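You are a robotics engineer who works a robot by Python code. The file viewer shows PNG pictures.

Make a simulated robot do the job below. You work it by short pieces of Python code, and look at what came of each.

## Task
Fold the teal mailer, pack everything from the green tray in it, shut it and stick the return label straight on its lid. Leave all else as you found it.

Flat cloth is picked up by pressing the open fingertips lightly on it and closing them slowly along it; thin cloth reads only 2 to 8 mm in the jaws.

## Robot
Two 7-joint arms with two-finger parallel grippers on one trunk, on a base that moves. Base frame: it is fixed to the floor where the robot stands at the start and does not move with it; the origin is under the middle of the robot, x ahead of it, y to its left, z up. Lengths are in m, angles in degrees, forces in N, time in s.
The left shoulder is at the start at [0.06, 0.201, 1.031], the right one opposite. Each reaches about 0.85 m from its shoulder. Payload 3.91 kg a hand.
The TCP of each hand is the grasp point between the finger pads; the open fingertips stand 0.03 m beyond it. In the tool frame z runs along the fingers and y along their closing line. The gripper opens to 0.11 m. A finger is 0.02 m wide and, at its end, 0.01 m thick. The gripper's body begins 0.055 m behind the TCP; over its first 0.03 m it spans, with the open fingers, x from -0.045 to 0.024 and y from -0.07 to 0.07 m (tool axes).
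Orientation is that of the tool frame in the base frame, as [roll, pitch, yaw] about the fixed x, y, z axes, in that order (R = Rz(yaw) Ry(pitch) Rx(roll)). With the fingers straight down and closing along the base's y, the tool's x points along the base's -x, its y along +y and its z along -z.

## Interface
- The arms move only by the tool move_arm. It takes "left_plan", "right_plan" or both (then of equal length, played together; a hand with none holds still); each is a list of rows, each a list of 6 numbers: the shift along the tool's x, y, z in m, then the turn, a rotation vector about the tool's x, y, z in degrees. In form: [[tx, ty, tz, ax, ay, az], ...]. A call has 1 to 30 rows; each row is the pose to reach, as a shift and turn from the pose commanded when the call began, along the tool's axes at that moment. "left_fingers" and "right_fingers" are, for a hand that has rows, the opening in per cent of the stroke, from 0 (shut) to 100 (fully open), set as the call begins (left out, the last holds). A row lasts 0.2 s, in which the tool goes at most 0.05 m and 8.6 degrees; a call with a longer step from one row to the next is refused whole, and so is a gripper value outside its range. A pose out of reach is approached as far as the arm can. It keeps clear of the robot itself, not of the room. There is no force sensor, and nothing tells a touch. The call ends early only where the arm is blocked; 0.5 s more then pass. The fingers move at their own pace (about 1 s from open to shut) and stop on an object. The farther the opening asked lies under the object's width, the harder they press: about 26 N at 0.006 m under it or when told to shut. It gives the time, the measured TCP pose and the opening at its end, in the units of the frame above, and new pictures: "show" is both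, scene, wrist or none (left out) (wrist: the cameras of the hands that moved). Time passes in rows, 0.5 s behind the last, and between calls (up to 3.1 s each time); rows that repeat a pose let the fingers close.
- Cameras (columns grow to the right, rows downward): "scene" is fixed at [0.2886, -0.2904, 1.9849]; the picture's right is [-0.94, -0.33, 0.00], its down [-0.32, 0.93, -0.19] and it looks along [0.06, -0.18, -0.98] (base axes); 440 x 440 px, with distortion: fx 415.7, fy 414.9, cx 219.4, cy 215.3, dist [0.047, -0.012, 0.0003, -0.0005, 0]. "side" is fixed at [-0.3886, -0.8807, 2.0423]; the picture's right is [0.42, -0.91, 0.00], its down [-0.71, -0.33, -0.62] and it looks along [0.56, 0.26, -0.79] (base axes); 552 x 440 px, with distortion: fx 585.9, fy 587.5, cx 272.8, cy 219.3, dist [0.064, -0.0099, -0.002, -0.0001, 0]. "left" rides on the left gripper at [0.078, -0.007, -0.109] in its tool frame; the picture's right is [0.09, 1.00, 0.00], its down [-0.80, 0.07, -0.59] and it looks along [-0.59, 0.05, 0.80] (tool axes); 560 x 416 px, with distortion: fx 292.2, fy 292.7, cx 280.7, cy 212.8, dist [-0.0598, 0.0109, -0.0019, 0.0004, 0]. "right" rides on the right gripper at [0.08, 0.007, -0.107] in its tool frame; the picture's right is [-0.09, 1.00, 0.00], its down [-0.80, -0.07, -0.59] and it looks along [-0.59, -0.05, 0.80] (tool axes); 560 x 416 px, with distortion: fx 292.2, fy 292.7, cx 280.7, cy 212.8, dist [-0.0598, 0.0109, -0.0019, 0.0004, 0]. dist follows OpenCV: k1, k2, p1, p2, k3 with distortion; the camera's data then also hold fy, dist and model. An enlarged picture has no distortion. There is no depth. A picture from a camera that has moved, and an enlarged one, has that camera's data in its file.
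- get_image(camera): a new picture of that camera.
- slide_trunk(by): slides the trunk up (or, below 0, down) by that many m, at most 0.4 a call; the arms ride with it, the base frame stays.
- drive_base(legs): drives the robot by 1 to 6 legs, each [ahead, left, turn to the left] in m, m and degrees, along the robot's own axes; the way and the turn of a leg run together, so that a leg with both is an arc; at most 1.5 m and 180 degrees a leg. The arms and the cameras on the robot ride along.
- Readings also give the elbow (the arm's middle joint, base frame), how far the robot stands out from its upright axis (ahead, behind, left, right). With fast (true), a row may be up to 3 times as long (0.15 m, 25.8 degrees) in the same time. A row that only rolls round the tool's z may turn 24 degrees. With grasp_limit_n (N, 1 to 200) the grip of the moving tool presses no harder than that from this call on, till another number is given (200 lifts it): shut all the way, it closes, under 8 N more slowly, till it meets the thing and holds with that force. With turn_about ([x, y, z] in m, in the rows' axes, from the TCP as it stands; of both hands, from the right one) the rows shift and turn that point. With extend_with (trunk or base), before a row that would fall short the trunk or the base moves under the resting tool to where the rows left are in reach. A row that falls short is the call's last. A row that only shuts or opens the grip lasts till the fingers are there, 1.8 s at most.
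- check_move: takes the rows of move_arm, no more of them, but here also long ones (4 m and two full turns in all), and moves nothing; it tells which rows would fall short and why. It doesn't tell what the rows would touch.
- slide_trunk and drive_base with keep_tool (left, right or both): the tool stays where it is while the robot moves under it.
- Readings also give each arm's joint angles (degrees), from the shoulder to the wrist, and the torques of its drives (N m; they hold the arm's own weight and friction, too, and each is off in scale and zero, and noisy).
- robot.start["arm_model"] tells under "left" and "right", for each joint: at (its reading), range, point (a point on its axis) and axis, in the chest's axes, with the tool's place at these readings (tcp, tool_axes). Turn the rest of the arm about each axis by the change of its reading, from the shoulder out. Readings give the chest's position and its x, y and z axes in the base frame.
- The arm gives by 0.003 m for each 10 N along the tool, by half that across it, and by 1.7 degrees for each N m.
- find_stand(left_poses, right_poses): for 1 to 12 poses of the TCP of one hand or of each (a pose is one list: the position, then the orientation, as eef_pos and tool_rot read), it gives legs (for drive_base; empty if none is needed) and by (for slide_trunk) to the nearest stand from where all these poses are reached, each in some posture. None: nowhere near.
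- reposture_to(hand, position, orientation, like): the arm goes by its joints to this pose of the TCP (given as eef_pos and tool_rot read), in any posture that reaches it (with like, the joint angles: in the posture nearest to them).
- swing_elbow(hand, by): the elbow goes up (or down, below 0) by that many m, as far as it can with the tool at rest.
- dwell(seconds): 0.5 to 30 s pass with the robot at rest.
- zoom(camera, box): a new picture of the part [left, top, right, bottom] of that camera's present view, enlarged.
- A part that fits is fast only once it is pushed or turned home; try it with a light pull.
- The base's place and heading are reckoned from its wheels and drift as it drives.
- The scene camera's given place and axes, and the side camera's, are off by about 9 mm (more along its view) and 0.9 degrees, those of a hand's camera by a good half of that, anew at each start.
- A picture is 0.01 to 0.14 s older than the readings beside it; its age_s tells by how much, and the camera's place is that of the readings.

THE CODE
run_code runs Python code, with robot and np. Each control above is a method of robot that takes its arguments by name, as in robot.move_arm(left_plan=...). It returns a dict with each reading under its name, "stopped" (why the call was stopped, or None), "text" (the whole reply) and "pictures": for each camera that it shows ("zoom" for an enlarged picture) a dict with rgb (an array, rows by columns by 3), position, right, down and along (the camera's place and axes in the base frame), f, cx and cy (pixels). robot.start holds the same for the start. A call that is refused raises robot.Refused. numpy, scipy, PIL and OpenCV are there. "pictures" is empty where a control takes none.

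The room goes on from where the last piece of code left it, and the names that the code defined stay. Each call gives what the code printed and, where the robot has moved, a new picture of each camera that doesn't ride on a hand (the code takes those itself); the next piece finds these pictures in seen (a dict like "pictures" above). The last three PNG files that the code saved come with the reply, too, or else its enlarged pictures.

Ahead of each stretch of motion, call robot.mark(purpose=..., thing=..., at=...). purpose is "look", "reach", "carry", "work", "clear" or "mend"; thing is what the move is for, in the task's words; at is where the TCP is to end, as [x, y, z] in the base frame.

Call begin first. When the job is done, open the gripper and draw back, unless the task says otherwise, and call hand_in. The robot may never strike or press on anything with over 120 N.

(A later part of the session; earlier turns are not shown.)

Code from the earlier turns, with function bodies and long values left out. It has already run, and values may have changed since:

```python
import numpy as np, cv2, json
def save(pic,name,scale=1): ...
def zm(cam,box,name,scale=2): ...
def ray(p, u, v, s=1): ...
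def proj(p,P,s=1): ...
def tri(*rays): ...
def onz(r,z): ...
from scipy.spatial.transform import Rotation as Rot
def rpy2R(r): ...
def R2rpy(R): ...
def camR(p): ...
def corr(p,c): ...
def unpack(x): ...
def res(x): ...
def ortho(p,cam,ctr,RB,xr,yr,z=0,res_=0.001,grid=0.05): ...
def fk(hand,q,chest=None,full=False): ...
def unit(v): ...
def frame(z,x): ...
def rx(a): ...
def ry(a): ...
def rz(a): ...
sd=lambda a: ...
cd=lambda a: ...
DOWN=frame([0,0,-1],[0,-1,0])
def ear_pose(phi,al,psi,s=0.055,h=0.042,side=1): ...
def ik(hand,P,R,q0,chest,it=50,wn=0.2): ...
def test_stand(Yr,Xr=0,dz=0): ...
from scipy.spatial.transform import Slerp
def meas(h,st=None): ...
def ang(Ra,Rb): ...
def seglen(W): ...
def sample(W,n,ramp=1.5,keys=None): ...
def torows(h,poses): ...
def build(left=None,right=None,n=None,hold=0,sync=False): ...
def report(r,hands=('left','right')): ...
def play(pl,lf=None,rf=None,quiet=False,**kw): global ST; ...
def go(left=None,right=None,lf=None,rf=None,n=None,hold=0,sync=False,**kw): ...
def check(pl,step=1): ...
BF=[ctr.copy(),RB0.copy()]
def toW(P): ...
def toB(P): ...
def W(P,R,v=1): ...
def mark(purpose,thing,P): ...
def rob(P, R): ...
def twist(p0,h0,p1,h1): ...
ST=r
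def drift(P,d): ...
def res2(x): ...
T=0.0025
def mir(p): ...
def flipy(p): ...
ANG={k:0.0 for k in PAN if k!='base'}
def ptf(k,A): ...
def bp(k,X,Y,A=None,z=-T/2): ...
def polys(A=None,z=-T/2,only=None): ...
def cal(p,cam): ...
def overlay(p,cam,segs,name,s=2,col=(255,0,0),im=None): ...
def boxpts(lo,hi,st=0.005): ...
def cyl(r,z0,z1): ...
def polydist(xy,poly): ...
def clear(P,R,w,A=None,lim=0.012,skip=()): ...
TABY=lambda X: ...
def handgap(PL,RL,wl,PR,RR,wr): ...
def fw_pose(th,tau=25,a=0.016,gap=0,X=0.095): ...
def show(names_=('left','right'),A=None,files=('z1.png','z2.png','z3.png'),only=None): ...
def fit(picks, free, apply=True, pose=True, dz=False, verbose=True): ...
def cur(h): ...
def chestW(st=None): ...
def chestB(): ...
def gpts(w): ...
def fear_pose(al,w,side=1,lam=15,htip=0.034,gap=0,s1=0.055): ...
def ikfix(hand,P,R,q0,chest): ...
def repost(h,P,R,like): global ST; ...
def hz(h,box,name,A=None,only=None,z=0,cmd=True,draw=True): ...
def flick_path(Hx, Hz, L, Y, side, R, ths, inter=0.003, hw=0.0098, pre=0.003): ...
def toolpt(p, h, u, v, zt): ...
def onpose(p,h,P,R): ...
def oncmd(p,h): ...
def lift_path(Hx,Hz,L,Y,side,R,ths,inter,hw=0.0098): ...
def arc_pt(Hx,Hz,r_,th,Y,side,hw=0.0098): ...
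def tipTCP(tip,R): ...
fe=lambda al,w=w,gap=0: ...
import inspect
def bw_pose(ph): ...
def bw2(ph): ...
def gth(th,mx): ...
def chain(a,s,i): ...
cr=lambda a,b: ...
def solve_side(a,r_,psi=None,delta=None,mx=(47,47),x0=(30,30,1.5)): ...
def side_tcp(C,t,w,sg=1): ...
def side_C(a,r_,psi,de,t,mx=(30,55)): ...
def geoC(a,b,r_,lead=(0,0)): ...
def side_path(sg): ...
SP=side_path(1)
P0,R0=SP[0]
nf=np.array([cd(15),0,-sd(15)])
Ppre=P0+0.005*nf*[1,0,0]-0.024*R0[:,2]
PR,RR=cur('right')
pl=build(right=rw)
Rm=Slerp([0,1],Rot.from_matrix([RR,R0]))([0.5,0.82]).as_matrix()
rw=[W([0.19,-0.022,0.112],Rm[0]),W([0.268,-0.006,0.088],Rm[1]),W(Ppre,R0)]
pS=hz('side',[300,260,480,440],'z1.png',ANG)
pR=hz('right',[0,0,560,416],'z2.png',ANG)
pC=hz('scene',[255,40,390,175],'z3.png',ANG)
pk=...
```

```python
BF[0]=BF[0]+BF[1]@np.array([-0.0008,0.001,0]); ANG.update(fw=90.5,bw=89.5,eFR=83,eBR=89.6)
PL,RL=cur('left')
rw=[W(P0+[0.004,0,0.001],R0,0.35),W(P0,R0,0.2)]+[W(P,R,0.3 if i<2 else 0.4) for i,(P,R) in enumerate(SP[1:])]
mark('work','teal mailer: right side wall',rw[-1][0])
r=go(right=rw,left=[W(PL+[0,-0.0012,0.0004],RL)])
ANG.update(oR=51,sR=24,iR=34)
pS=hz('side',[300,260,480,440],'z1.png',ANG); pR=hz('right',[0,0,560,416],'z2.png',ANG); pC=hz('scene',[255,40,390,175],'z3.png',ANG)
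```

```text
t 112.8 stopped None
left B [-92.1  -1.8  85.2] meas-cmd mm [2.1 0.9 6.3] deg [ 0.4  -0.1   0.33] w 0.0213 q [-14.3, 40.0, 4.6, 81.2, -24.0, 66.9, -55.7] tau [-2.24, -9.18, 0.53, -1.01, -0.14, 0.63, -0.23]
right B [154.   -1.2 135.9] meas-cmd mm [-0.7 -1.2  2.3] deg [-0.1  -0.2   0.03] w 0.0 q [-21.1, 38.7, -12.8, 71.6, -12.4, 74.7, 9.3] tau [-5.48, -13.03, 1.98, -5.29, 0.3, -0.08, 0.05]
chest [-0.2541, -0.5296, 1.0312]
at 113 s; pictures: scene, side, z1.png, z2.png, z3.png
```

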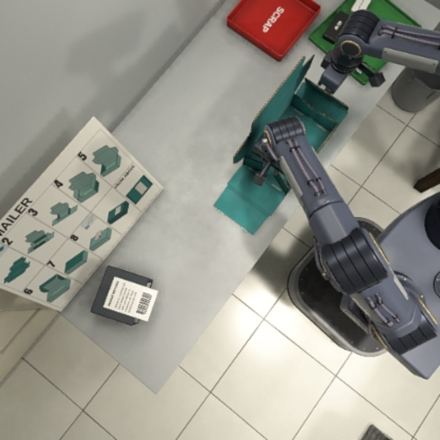

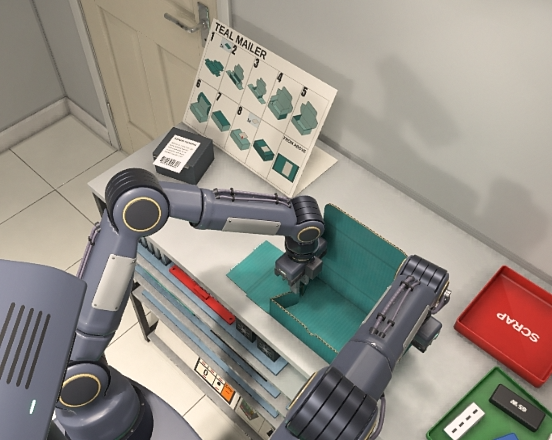

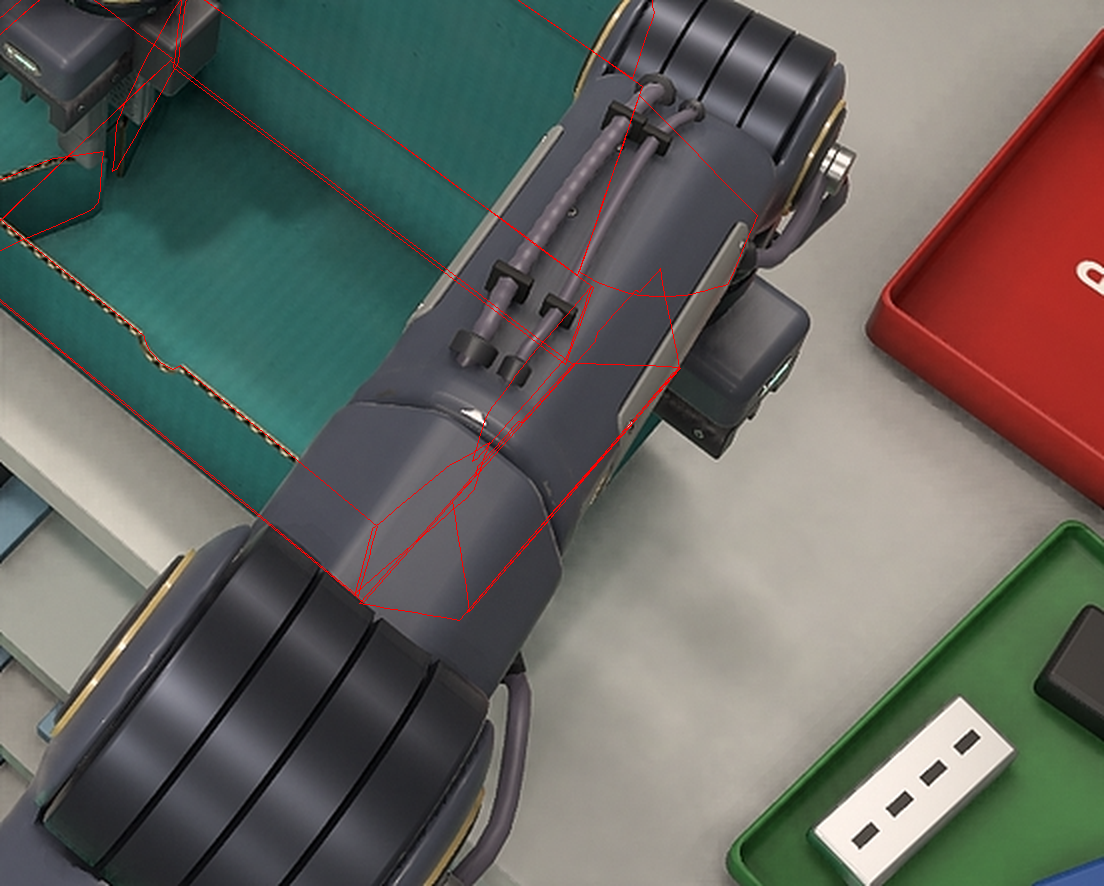

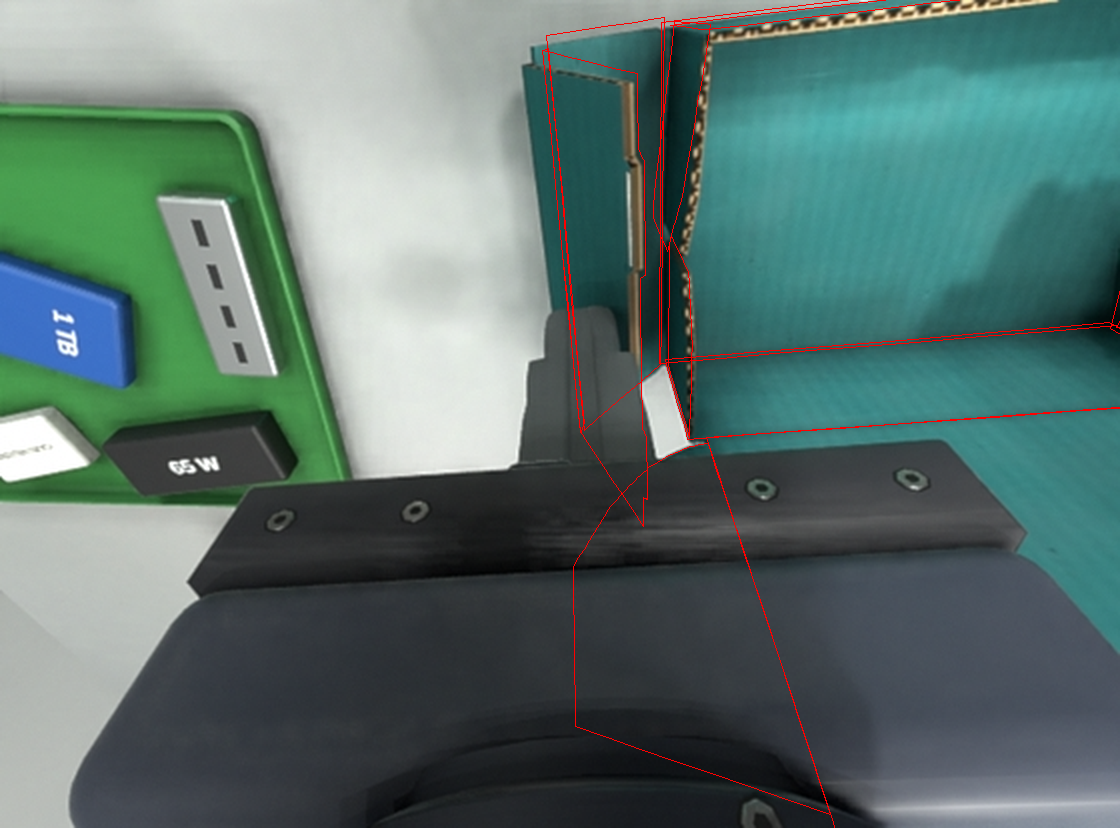

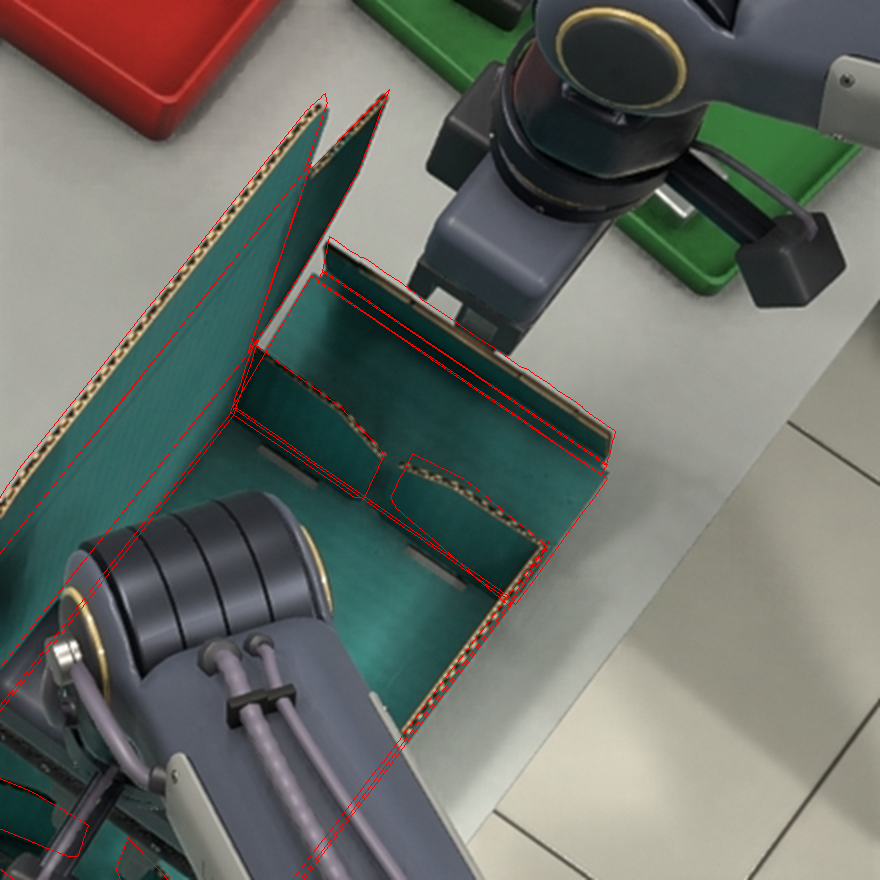

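```python
pk=[('right',pR,533,48,'oR',184.5,-75.5,-T/2),('right',pR,527,66,'iR',191.3,-72,-T/2),('right',pR,628,83,'iR',257.4,-68.3,-T/2),('right',pR,710,38,'fw',113,-142.2,-T/2),('right',pR,667,366,'oR',117,75.5,0),('right',pR,689,441,'bw',113,142.5,-T/2),
('scene',pC,328,243,'iR',257.4,68.3,-T/2),('scene',pC,611,436,'iR',257.4,-68.3,-T/2),('scene',pC,314,275,'oR',184.5,75.5,0),('scene',pC,606,474,'oR',184.5,-75.5,0),('scene',pC,546,543,'fw',113,-142.2,-T/2),('scene',pC,403,466,'eFR',183,-124.5,-T/2),('scene',pC,383,454,'eBR',183,124.5,-T/2)]
s=fit(pk,['oR','sR','iR','eFR','eBR','fw','bw'],apply=False); x=s.x[4:]
a,s_,i=x[:3]; h0,h1,h2,d,n=chain(a,s_,i)
for nm,P in (('cmd',cur('right')[0]),('meas',toB(meas('right')[0]))):
    C=(P+DOWN@np.array([0,0.0065,0.0265]))[[0,2]]; print(nm,'r',(C-h2)@d,'gap',(C-h2)@n-T/2-0.0035,'p',a+s_+i)
```

```text
shift mm [-1.6  0.5 -0. ] yaw 0.41 {'oR': np.float64(45.1), 'sR': np.float64(27.7), 'iR': np.float64(40.0), 'eFR': np.float64(87.9), 'eBR': np.float64(89.1), 'fw': np.float64(91.2), 'bw': np.float64(90.4)} res mm [1.6 2.3 0.6 1.3 1.7 1.7 1.6 1.2 1.6 0.4 0.3 2.2 0.2]
cmd r 0.056504078902020964 gap -0.0007720598154142976 p 112.88039488173257
meas r 0.05884499935930671 gap -0.00050782536417108 p 112.88039488173257
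at 113 s; pictures: none, as the robot has not moved
```

```python
ANG.update(oR=45.1,sR=27.7,iR=40,eFR=88)
PR,RR=cur('right')
tgt=PR+[0.001,0,-0.0135]
pl=build(right=[W(tgt,RR)],n=3,hold=2)
r=play(pl,rf=100*0.060/0.11)
ANG.update(oR=50,sR=41,iR=54)
pR=hz('right',[0,0,560,416],'z2.png',ANG); pC=hz('scene',[255,40,390,175],'z3.png',ANG)
```

```text
t 113.9 stopped None
left B [-92.1  -1.8  85.1] meas-cmd mm [2.1 0.9 6.2] deg [ 0.4  -0.1   0.33] w 0.0213 q [-14.3, 40.0, 4.6, 81.2, -24.0, 66.8, -55.6] tau [-2.12, -9.23, 0.44, -1.08, -0.17, 0.66, -0.26]
right B [155.6  -0.  122. ] meas-cmd mm [-0.  -0.   1.9] deg [-0.    0.1   0.03] w 0.06 q [-20.4, 39.0, -12.7, 73.3, -12.2, 72.1, 9.1] tau [-5.5, -13.62, 1.81, -4.9, 0.18, 0.05, 0.04]
chest [-0.254, -0.5297, 1.0312]
at 114 s; pictures: scene, side, z2.png, z3.png
```

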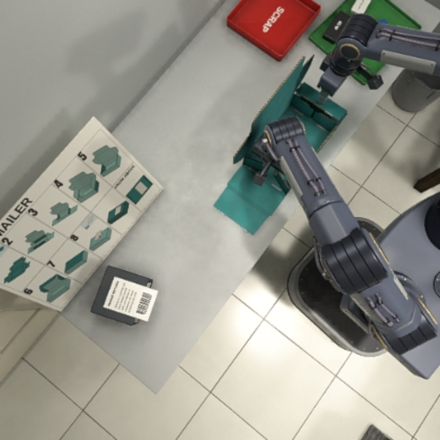

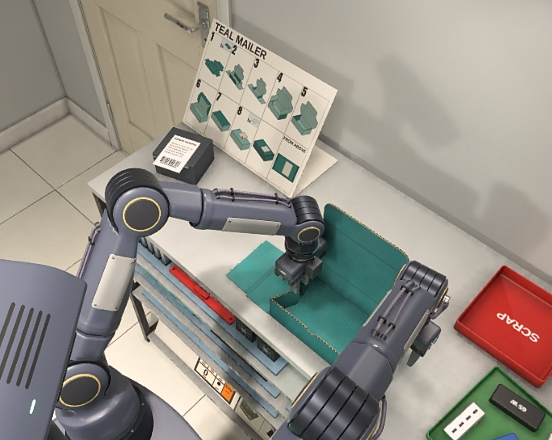

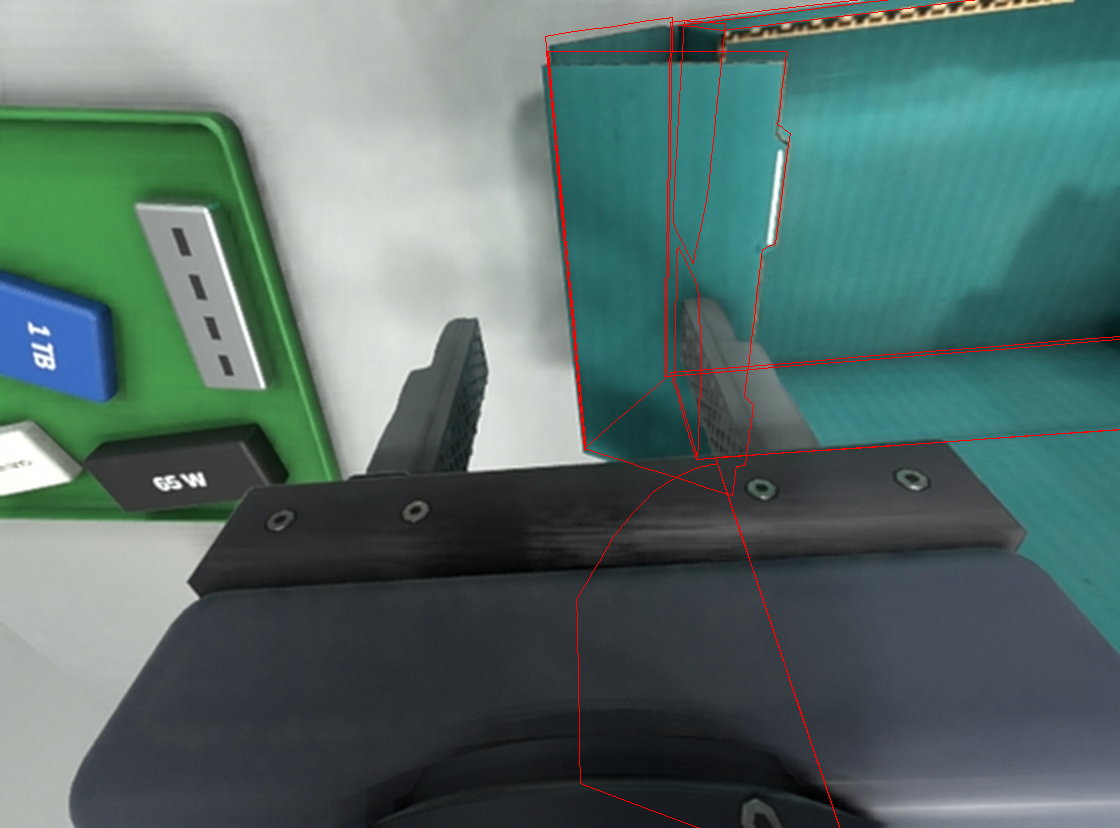

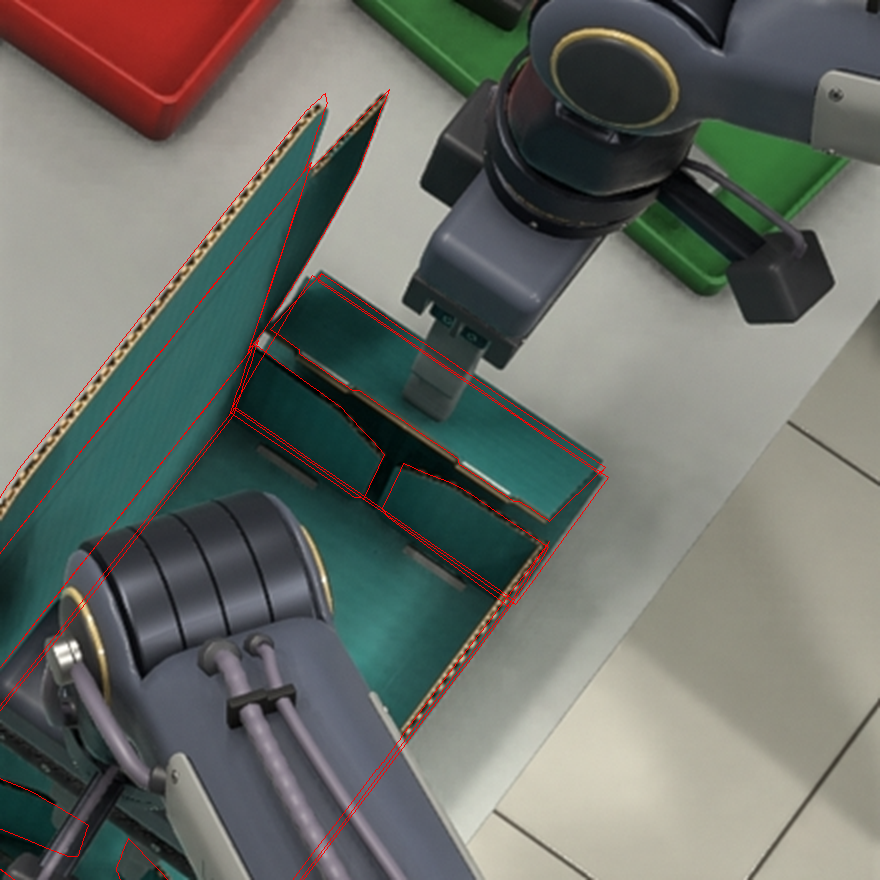

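```python
pk=[('right',pR,549,44,'oR',184.5,-75.5,-T/2),('right',pR,544,66,'iR',191.3,-72,-T),('right',pR,783,62,'iR',257.4,-68.3,-T),('right',pR,724,38,'fw',113,-142.2,-T/2),('right',pR,584,451,'iR',191.3,72,-T),
('scene',pC,272,330,'iR',257.4,68.3,-T/2),('scene',pC,547,523,'iR',257.4,-68.3,-T/2),('scene',pC,320,271,'iR',191.3,72,-T),('scene',pC,604,463,'iR',191.3,-72,-T),('scene',pC,546,543,'fw',113,-142.2,-T/2),('scene',pC,259,347,'bw',113,142.5,-T/2)]
s=fit(pk,['oR','sR','iR','fw','bw'],apply=False); a,s_,i=s.x[4:7]
h0,h1,h2,d,n=chain(a,s_,i); PR,RR=cur('right')
C=(PR+DOWN@np.array([0,0.03+0.0065,0.0265]))[[0,2]]; print('C',C,'r',(C-h2)@d,'gap',(C-h2)@n-T/2-0.0035,'p',a+s_+i)
def roll_pose(C0,p,t,w,sg=1):
    d=np.array([cd(p),sd(p)]); tf=180-p
    if t<=tf: return side_tcp(C0-0.0035*np.radians(t)*d,t,w,sg)
    P,R=side_tcp(C0-0.0035*np.radians(tf)*d,tf,w,sg); K=P+R@np.array([0,sg*w/2,0.03]); R=ry(sg*t)@DOWN
    return K-R@np.array([0,sg*w/2,0.03]),R
A_=dict(ANG,oR=a,sR=s_,iR=i)
RP=[roll_pose(C,a+s_+i,t,0.06) for t in (9,18,27,36,45,54)]
for P,R in RP: print(np.round(P*1000,1),{k:float(v) for k,v in clear(P,R,0.06,A_,0.02).items()})
pl=build(right=[W(P,R) for P,R in RP]); r=check(pl)
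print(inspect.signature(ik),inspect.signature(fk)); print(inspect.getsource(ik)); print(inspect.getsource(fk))
```

```text
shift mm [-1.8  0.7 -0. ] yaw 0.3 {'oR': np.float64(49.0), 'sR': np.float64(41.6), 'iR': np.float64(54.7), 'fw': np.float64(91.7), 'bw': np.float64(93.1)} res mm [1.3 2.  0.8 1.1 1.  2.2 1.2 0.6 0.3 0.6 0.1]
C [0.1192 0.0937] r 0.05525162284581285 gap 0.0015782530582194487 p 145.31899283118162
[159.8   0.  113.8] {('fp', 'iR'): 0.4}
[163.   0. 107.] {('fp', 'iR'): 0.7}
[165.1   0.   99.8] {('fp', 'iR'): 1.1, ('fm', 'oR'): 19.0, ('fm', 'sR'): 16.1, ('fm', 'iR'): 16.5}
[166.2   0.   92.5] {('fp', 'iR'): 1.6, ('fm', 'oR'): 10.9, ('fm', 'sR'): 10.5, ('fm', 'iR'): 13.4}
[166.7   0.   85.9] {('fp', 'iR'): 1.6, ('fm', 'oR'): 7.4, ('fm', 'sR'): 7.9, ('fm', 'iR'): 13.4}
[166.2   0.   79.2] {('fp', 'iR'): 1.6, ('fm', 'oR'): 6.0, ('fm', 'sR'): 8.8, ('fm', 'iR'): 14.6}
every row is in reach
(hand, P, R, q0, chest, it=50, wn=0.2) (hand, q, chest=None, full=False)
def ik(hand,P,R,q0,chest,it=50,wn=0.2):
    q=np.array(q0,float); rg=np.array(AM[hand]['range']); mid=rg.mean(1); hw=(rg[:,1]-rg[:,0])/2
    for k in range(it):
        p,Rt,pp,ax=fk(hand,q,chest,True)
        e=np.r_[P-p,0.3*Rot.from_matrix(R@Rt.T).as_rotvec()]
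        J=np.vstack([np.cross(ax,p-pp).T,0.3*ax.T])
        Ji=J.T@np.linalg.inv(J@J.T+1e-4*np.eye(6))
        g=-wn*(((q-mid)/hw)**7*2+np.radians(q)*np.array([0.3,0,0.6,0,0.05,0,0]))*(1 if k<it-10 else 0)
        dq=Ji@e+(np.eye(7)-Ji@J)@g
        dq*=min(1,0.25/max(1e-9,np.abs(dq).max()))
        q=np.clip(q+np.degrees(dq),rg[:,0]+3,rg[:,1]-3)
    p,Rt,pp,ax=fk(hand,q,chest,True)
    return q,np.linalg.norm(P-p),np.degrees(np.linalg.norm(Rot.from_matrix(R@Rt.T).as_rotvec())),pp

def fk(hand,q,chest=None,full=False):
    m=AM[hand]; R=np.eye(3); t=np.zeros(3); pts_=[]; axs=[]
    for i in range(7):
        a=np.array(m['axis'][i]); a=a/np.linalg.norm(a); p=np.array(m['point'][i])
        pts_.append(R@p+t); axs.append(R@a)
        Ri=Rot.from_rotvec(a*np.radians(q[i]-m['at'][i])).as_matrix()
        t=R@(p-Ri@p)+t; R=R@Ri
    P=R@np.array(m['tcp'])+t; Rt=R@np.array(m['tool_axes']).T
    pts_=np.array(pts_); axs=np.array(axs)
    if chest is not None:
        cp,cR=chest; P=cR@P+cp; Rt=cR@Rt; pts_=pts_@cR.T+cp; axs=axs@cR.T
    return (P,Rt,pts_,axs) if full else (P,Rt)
at 114 s; pictures: scene, side
```

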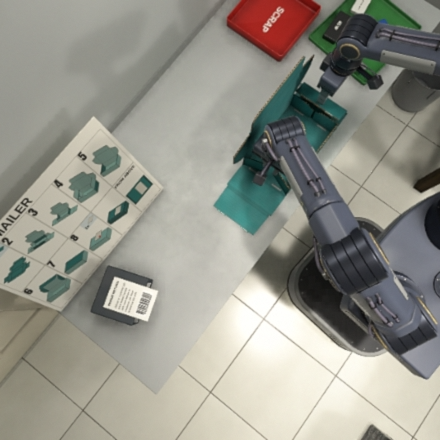

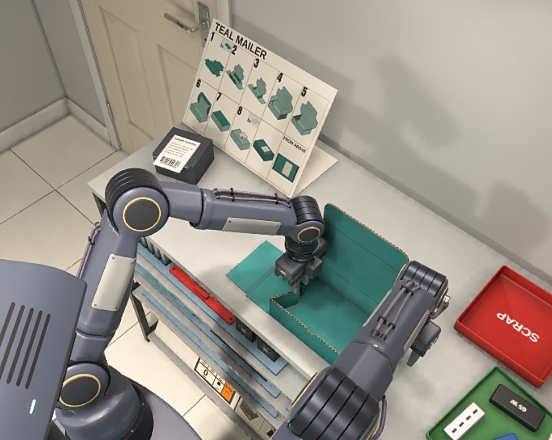

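```python
ANG.update(oR=a,sR=s_,iR=i)
pL=hz('left',[0,0,560,416],'z1.png',ANG); pC=hz('scene',[285,75,355,145],'z2.png',draw=False)
q0=ST['right_joint angles']
for P,R in RP[2::3]:
    q_,e1,e2,pp=ik('right',P,R,q0,chestB()); print(np.round(q_),np.round(pp[3],3),np.round(pp[5],3))
```

```text
[ 0. 39.  0. 75.  7. 69. -8.] [ 0.274 -0.289  0.398] [0.258 0.    0.282]
[ 12.  45.   1.  73.  32.  76. -27.] [ 0.312 -0.269  0.357] [0.332 0.    0.2  ]
at 114 s; pictures: z1.png, z2.png
```

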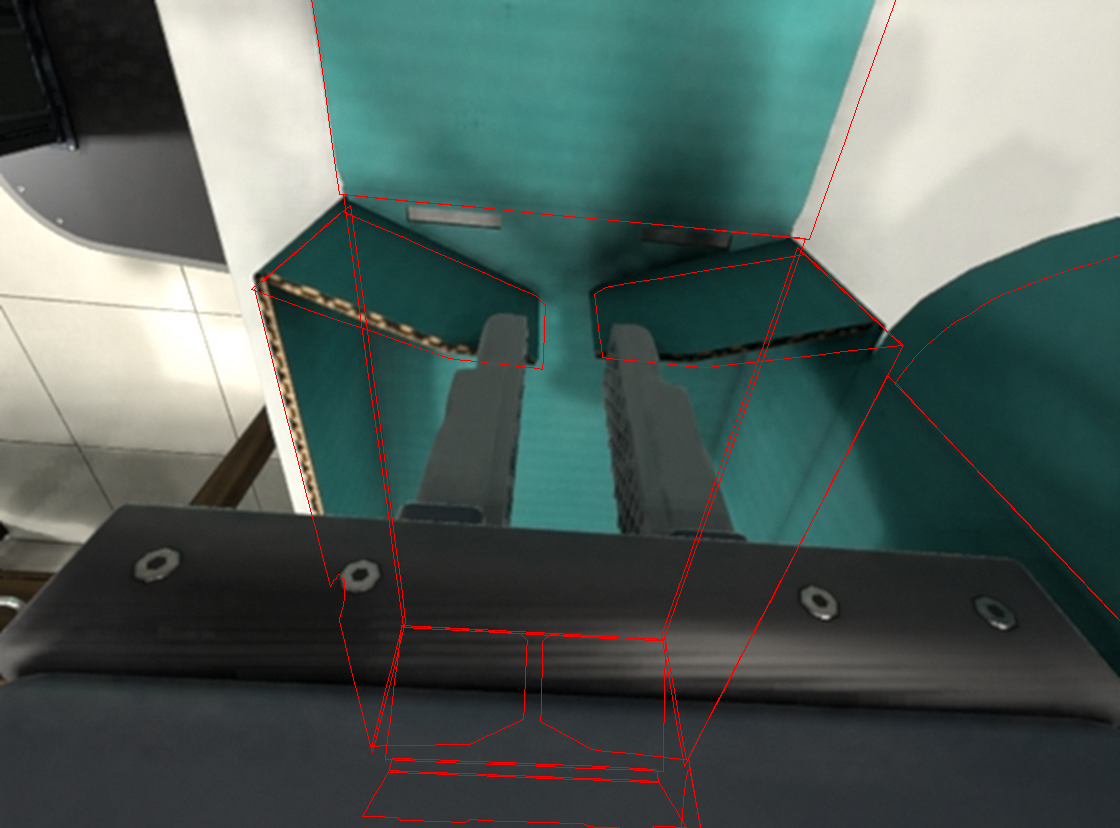

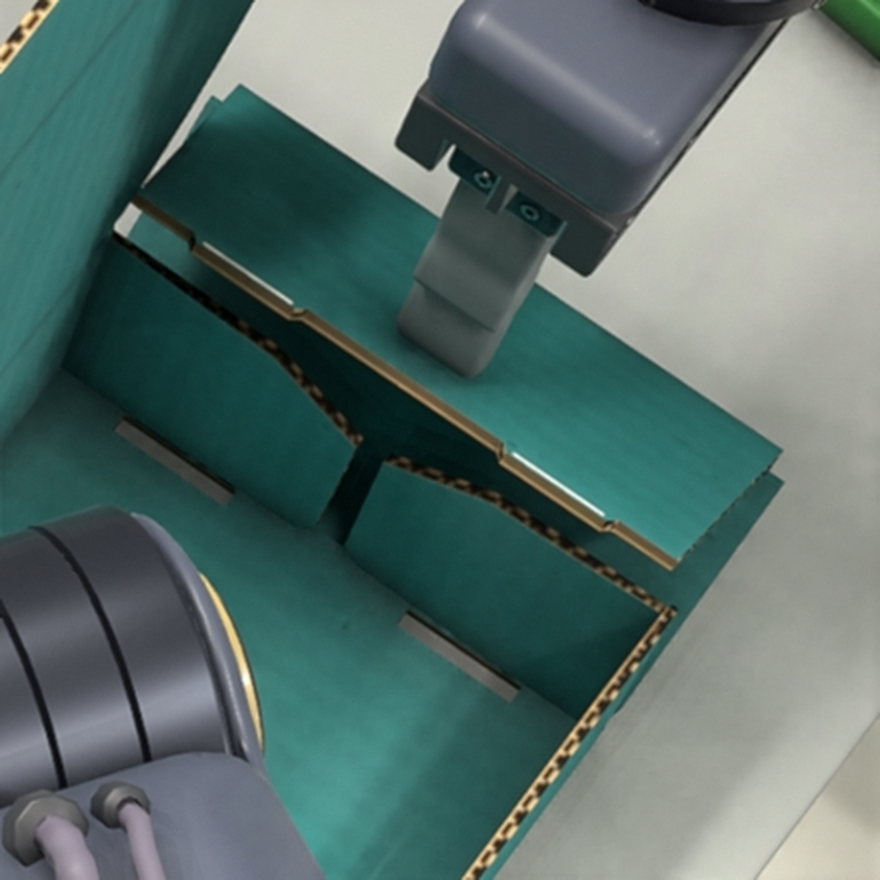

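```python
RP=[roll_pose(C,a+s_+i,t,0.06) for t in (9,18,27,36,45,54)]
RP=[(P+np.array([-0.0006,0,-0.0012])*(k+1)/6,R) for k,(P,R) in enumerate(RP)]
mark('work','teal mailer: right side wall',toW(RP[-1][0]))
r=go(right=[W(P,R,0.85) for P,R in RP])
pR=hz('right',[0,0,560,416],'z1.png',ANG); pC=hz('scene',[275,55,375,155],'z2.png',ANG); pS=hz('side',[310,270,470,430],'z3.png',ANG)
```

```text
t 116.4 stopped None
left B [-91.7  -2.   85. ] meas-cmd mm [2.5 0.7 6.1] deg [ 0.4  -0.1   0.33] w 0.0214 q [-14.3, 40.0, 4.6, 81.2, -24.0, 66.8, -55.7] tau [-2.41, -9.08, 0.5, -1.34, -0.16, 0.63, -0.23]
right B [165.3  -0.4  78.7] meas-cmd mm [-0.3 -0.4  0.7] deg [-0.1   0.2   0.03] w 0.0601 q [14.6, 45.2, 6.4, 73.5, 29.1, 74.6, -25.1] tau [-5.49, -15.64, 3.78, -3.94, 0.63, 0.54, 0.04]
chest [-0.2541, -0.5301, 1.0309]
at 116 s; pictures: scene, side, z1.png, z2.png, z3.png
```

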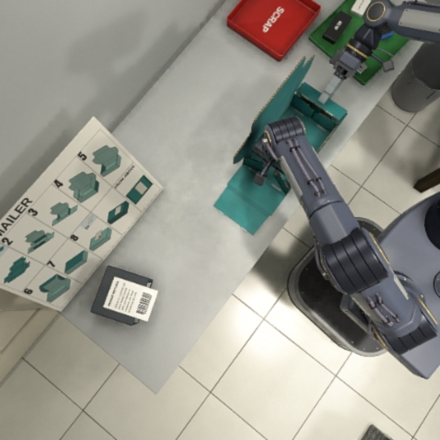

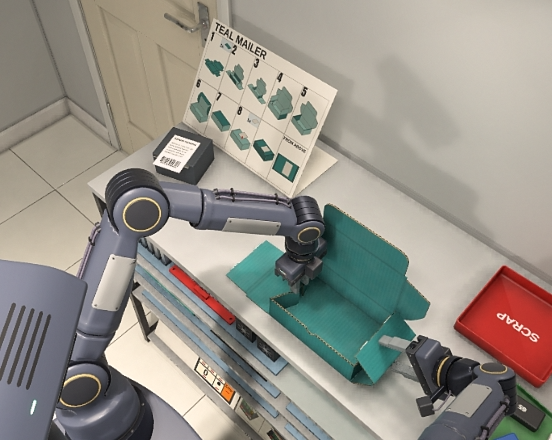

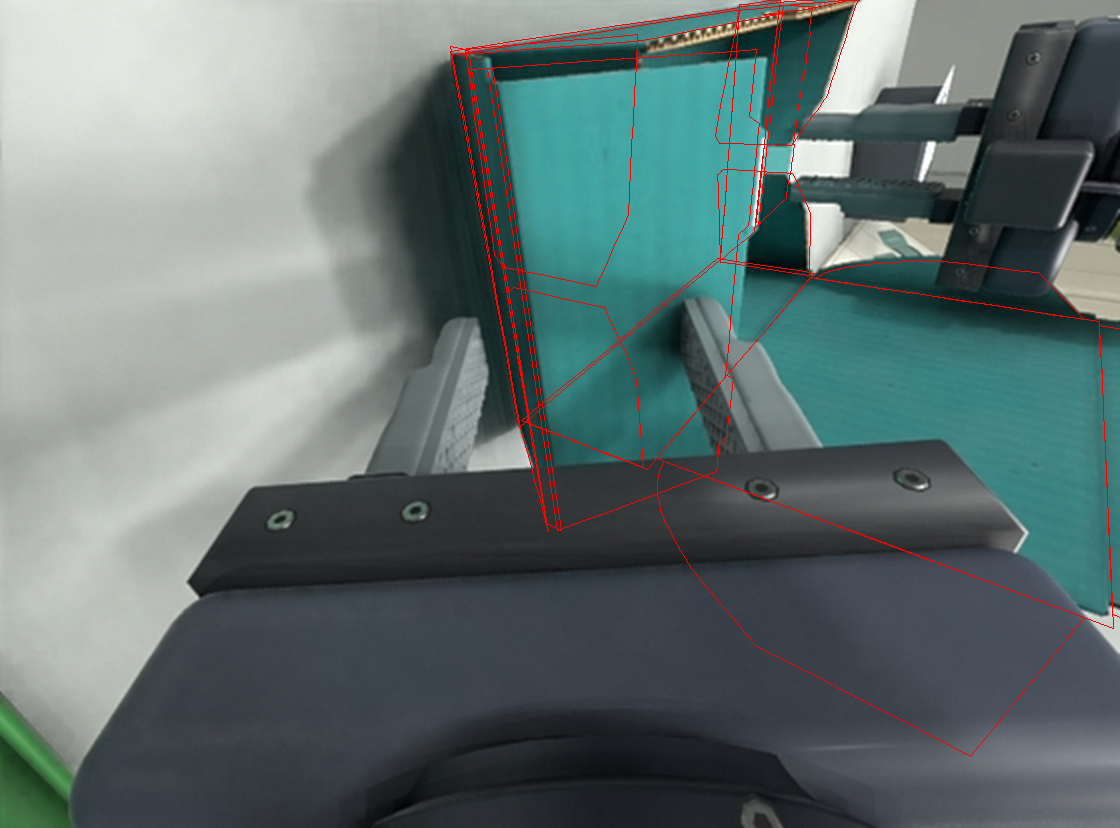

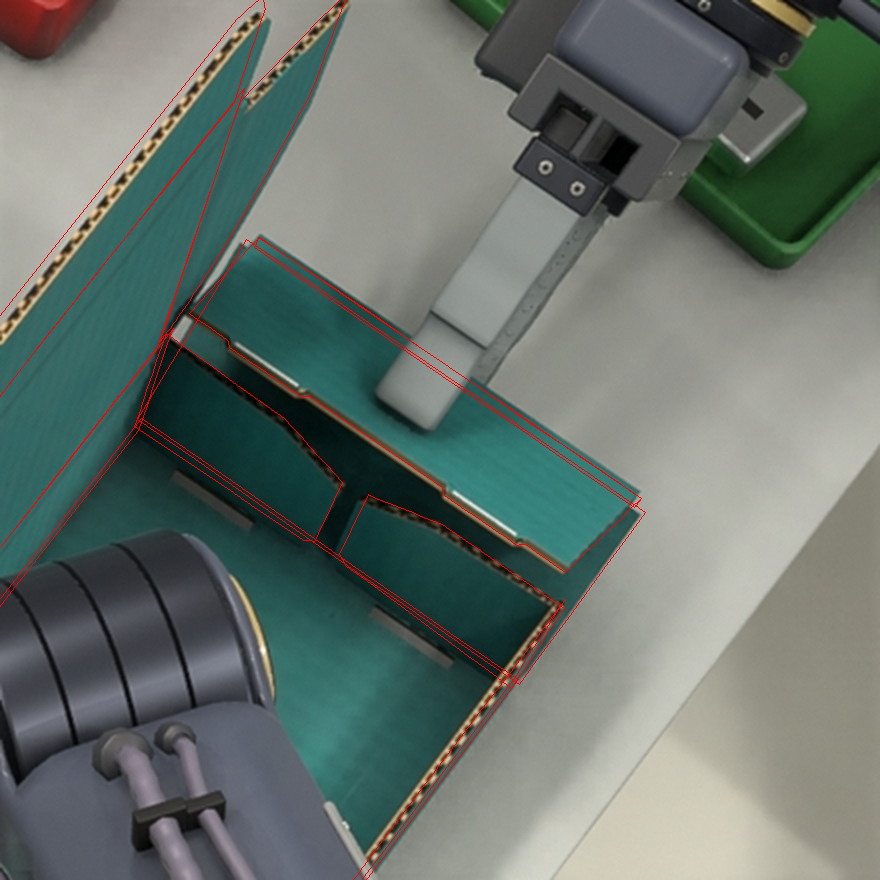

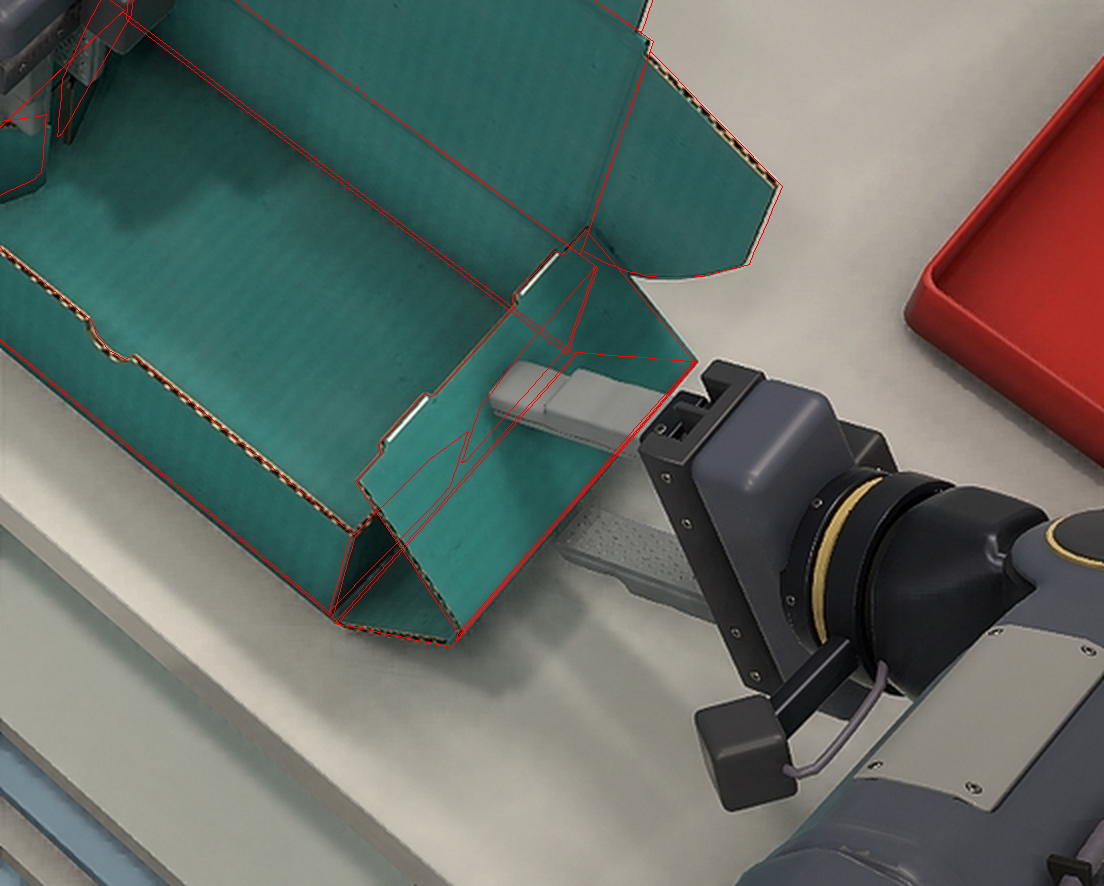

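```python
BF[0]=BF[0]+BF[1]@np.array([-0.0012,0.0004,0])
def wrench(al,t,u,w,sg=1,gap=0.0):
    K=np.array([0.1163+u*cd(al)+(T/2+gap)*sd(al),0,-T/2+u*sd(al)-(T/2+gap)*cd(al)]); K[0]*=sg
    R=ry(sg*t)@DOWN; return K-R@np.array([0,-sg*w/2,0.03]),R
PR,RR=cur('right')
pl=build(right=[W(PR+[-0.0021,0,-0.0034],RR)],n=2,hold=1)
r=play(pl,rf=100*0.028/0.11,quiet=True); print(r['right_grip_width'],np.round(1000*(toB(meas('right')[0])-cur('right')[0]),1),np.round(cur('right')[0],4),wrench(58,54,0.056,0.028)[0])
ANG.update(oR=57,sR=50,iR=52)
pR=hz('right',[100,0,480,280],'z1.png',ANG); pS=hz('side',[320,300,440,400],'z3.png',ANG)
```

```text
0.0286 [1.2 0.8 1. ] [ 0.1647 -0.0004  0.0746] [0.1631 0.     0.0745]
at 117 s; pictures: scene, side, z1.png, z3.png
```

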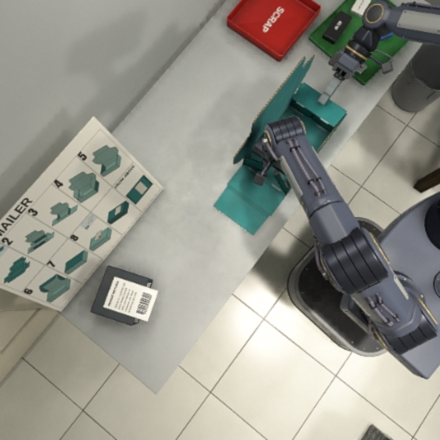

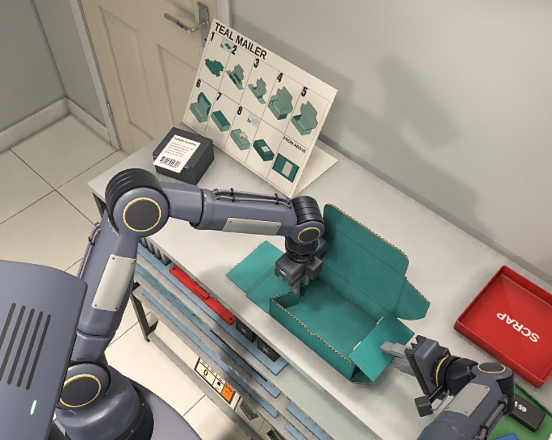

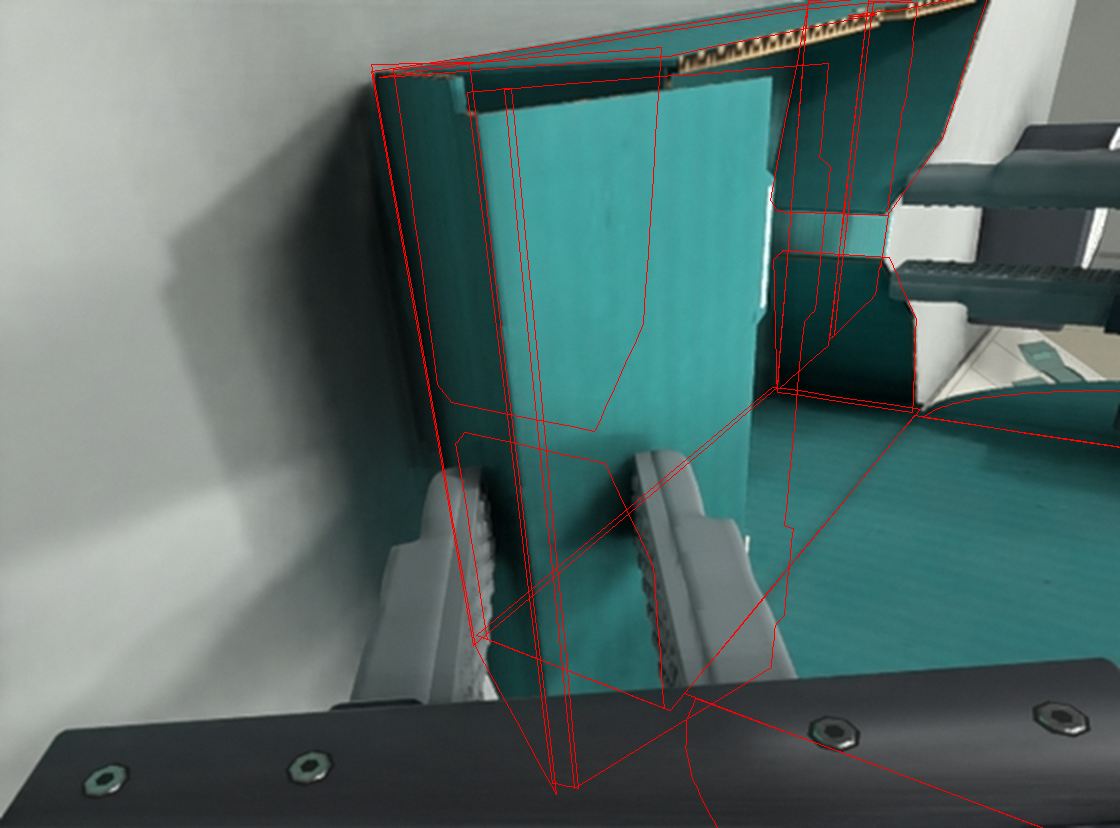

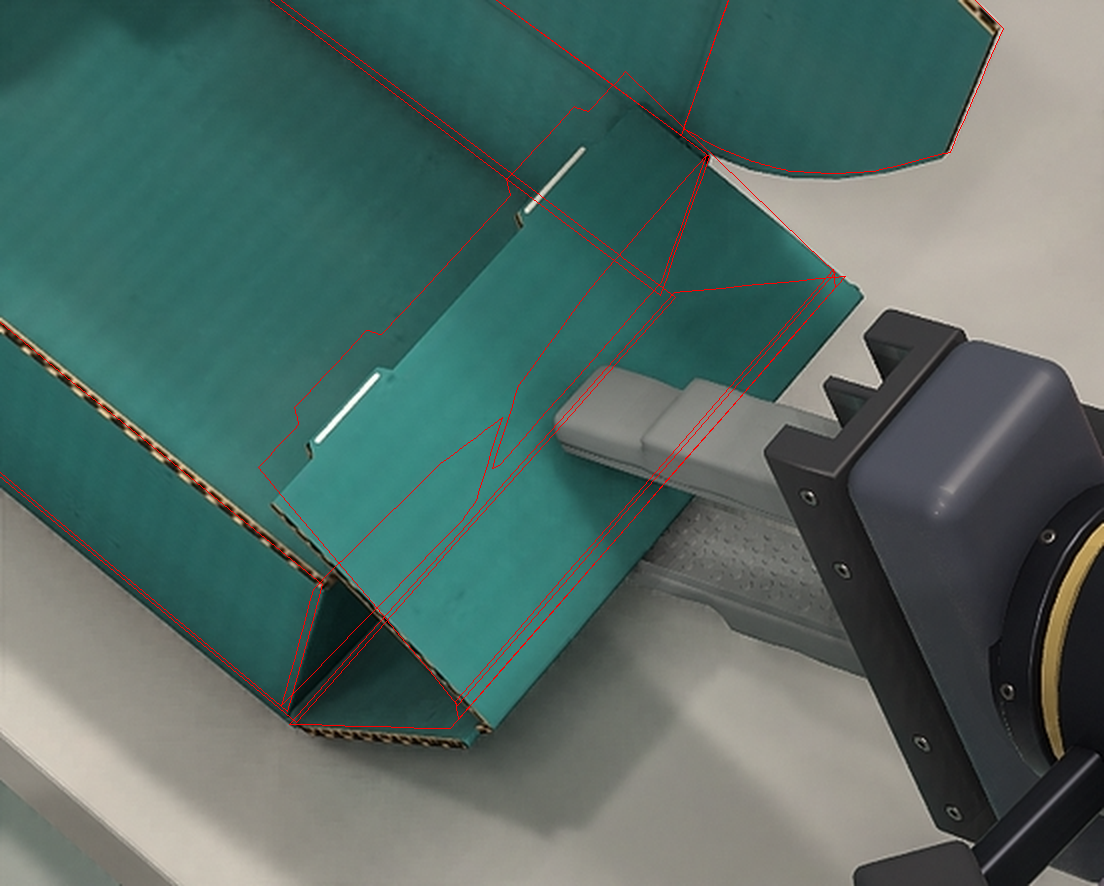

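```python
pk=[('side',pS,469,742,'oR',184.5,-75.5,-T/2),('side',pS,486,727,'iR',191.3,-72,-T/2),('side',pS,276,504,'iR',257.4,-68.3,-T/2),('side',pS,861,296,'iR',191.3,72,-T),('side',pS,326,583,'fw',113,-142.2,-T/2),('side',pS,298,728,'oR',117.5,-75.5,-T/2),('side',pS,999,31,'dR',164,260,-T/2),('side',pS,636,108,'iR',257.4,68.3,-T),
('right',pR,454,77,'oR',184.5,-75.5,-T/2),('right',pR,474,114,'iR',191.3,-72,-T/2),('right',pR,771,77,'iR',257.4,-68.3,-T),('right',pR,672,68,'fw',113,-142.2,-T/2),('right',pR,377,75,'oR',116.3,-75.5,-T/2)]
s=fit(pk,['oR','sR','iR','fw','bw'],apply=False); a,s_,i=s.x[4:7]; print(a+s_+i,s_+i)
PR,RR=cur('right'); Pm=toB(meas('right')[0]); h0,h1,h2,d,n=chain(a,s_,i)
for P in (PR,Pm):
    Ko=(P+RR@np.array([0,-0.0143,0.03]))[[0,2]]-h0; Ki=(P+RR@np.array([0,0.0143,0.03]))[[0,2]]-h2
    print('outer u,v',Ko@[cd(a),sd(a)],Ko@[-sd(a),cd(a)],'inner r,gap',Ki@d,Ki@n-T/2)
```

```text
shift mm [-0.3  0.7  0. ] yaw 0.11 {'oR': np.float64(54.8), 'sR': np.float64(6.5), 'iR': np.float64(106.5), 'fw': np.float64(91.9), 'bw': np.float64(90.6)} res mm [1.4 0.6 1.1 1.9 0.6 0.6 0.1 1.5 1.4 1.7 1.  0.5 2.2]
167.76000357527127 112.99343272030487
outer u,v 0.056871048635935444 0.00039620778231254594 inner r,gap 0.028053708925578177 0.001003394215412177
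outer u,v 0.05838768904011034 -5.4829530510528404e-05 inner r,gap 0.02704606809893981 0.0022233502546308067
at 117 s; pictures: none, as the robot has not moved
```

```python
ANG.update(oR=a,sR=s_,iR=i)
wp=[wrench(64,45,0.0570,0.028),wrench(73,36,0.0572,0.028),wrench(82,27,0.0570,0.028),wrench(90,18,0.0560,0.028)]
mark('work','teal mailer: right side wall',toW(wp[-1][0]))
r=go(right=[W(P,R,0.6) for P,R in wp])
ANG.update(oR=90,sR=15,iR=100,eFR=90,eBR=90)
pR=hz('right',[100,0,480,280],'z1.png',ANG); pC=hz('scene',[285,75,355,145],'z2.png',ANG); pS=hz('side',[320,290,440,390],'z3.png',ANG)
```

```text
t 120.5 stopped None
left B [-90.9  -2.7  84.8] meas-cmd mm [2.1 0.4 5.9] deg [ 0.4  -0.1   0.33] w 0.0212 q [-14.3, 40.0, 4.6, 81.2, -24.0, 66.9, -55.7] tau [-2.05, -9.13, 0.51, -1.72, -0.21, 0.51, -0.28]
right B [112.3   0.2  89. ] meas-cmd mm [-1.2  0.2  1.4] deg [ 0.1  -0.3   0.13] w 0.0271 q [-13.8, 40.5, -7.4, 76.9, 3.0, 64.6, 1.7] tau [-5.83, -12.74, 2.24, -5.22, 0.37, -0.18, 0.07]
chest [-0.2543, -0.5296, 1.031]
at 120 s; pictures: scene, side, z1.png, z2.png, z3.png
```

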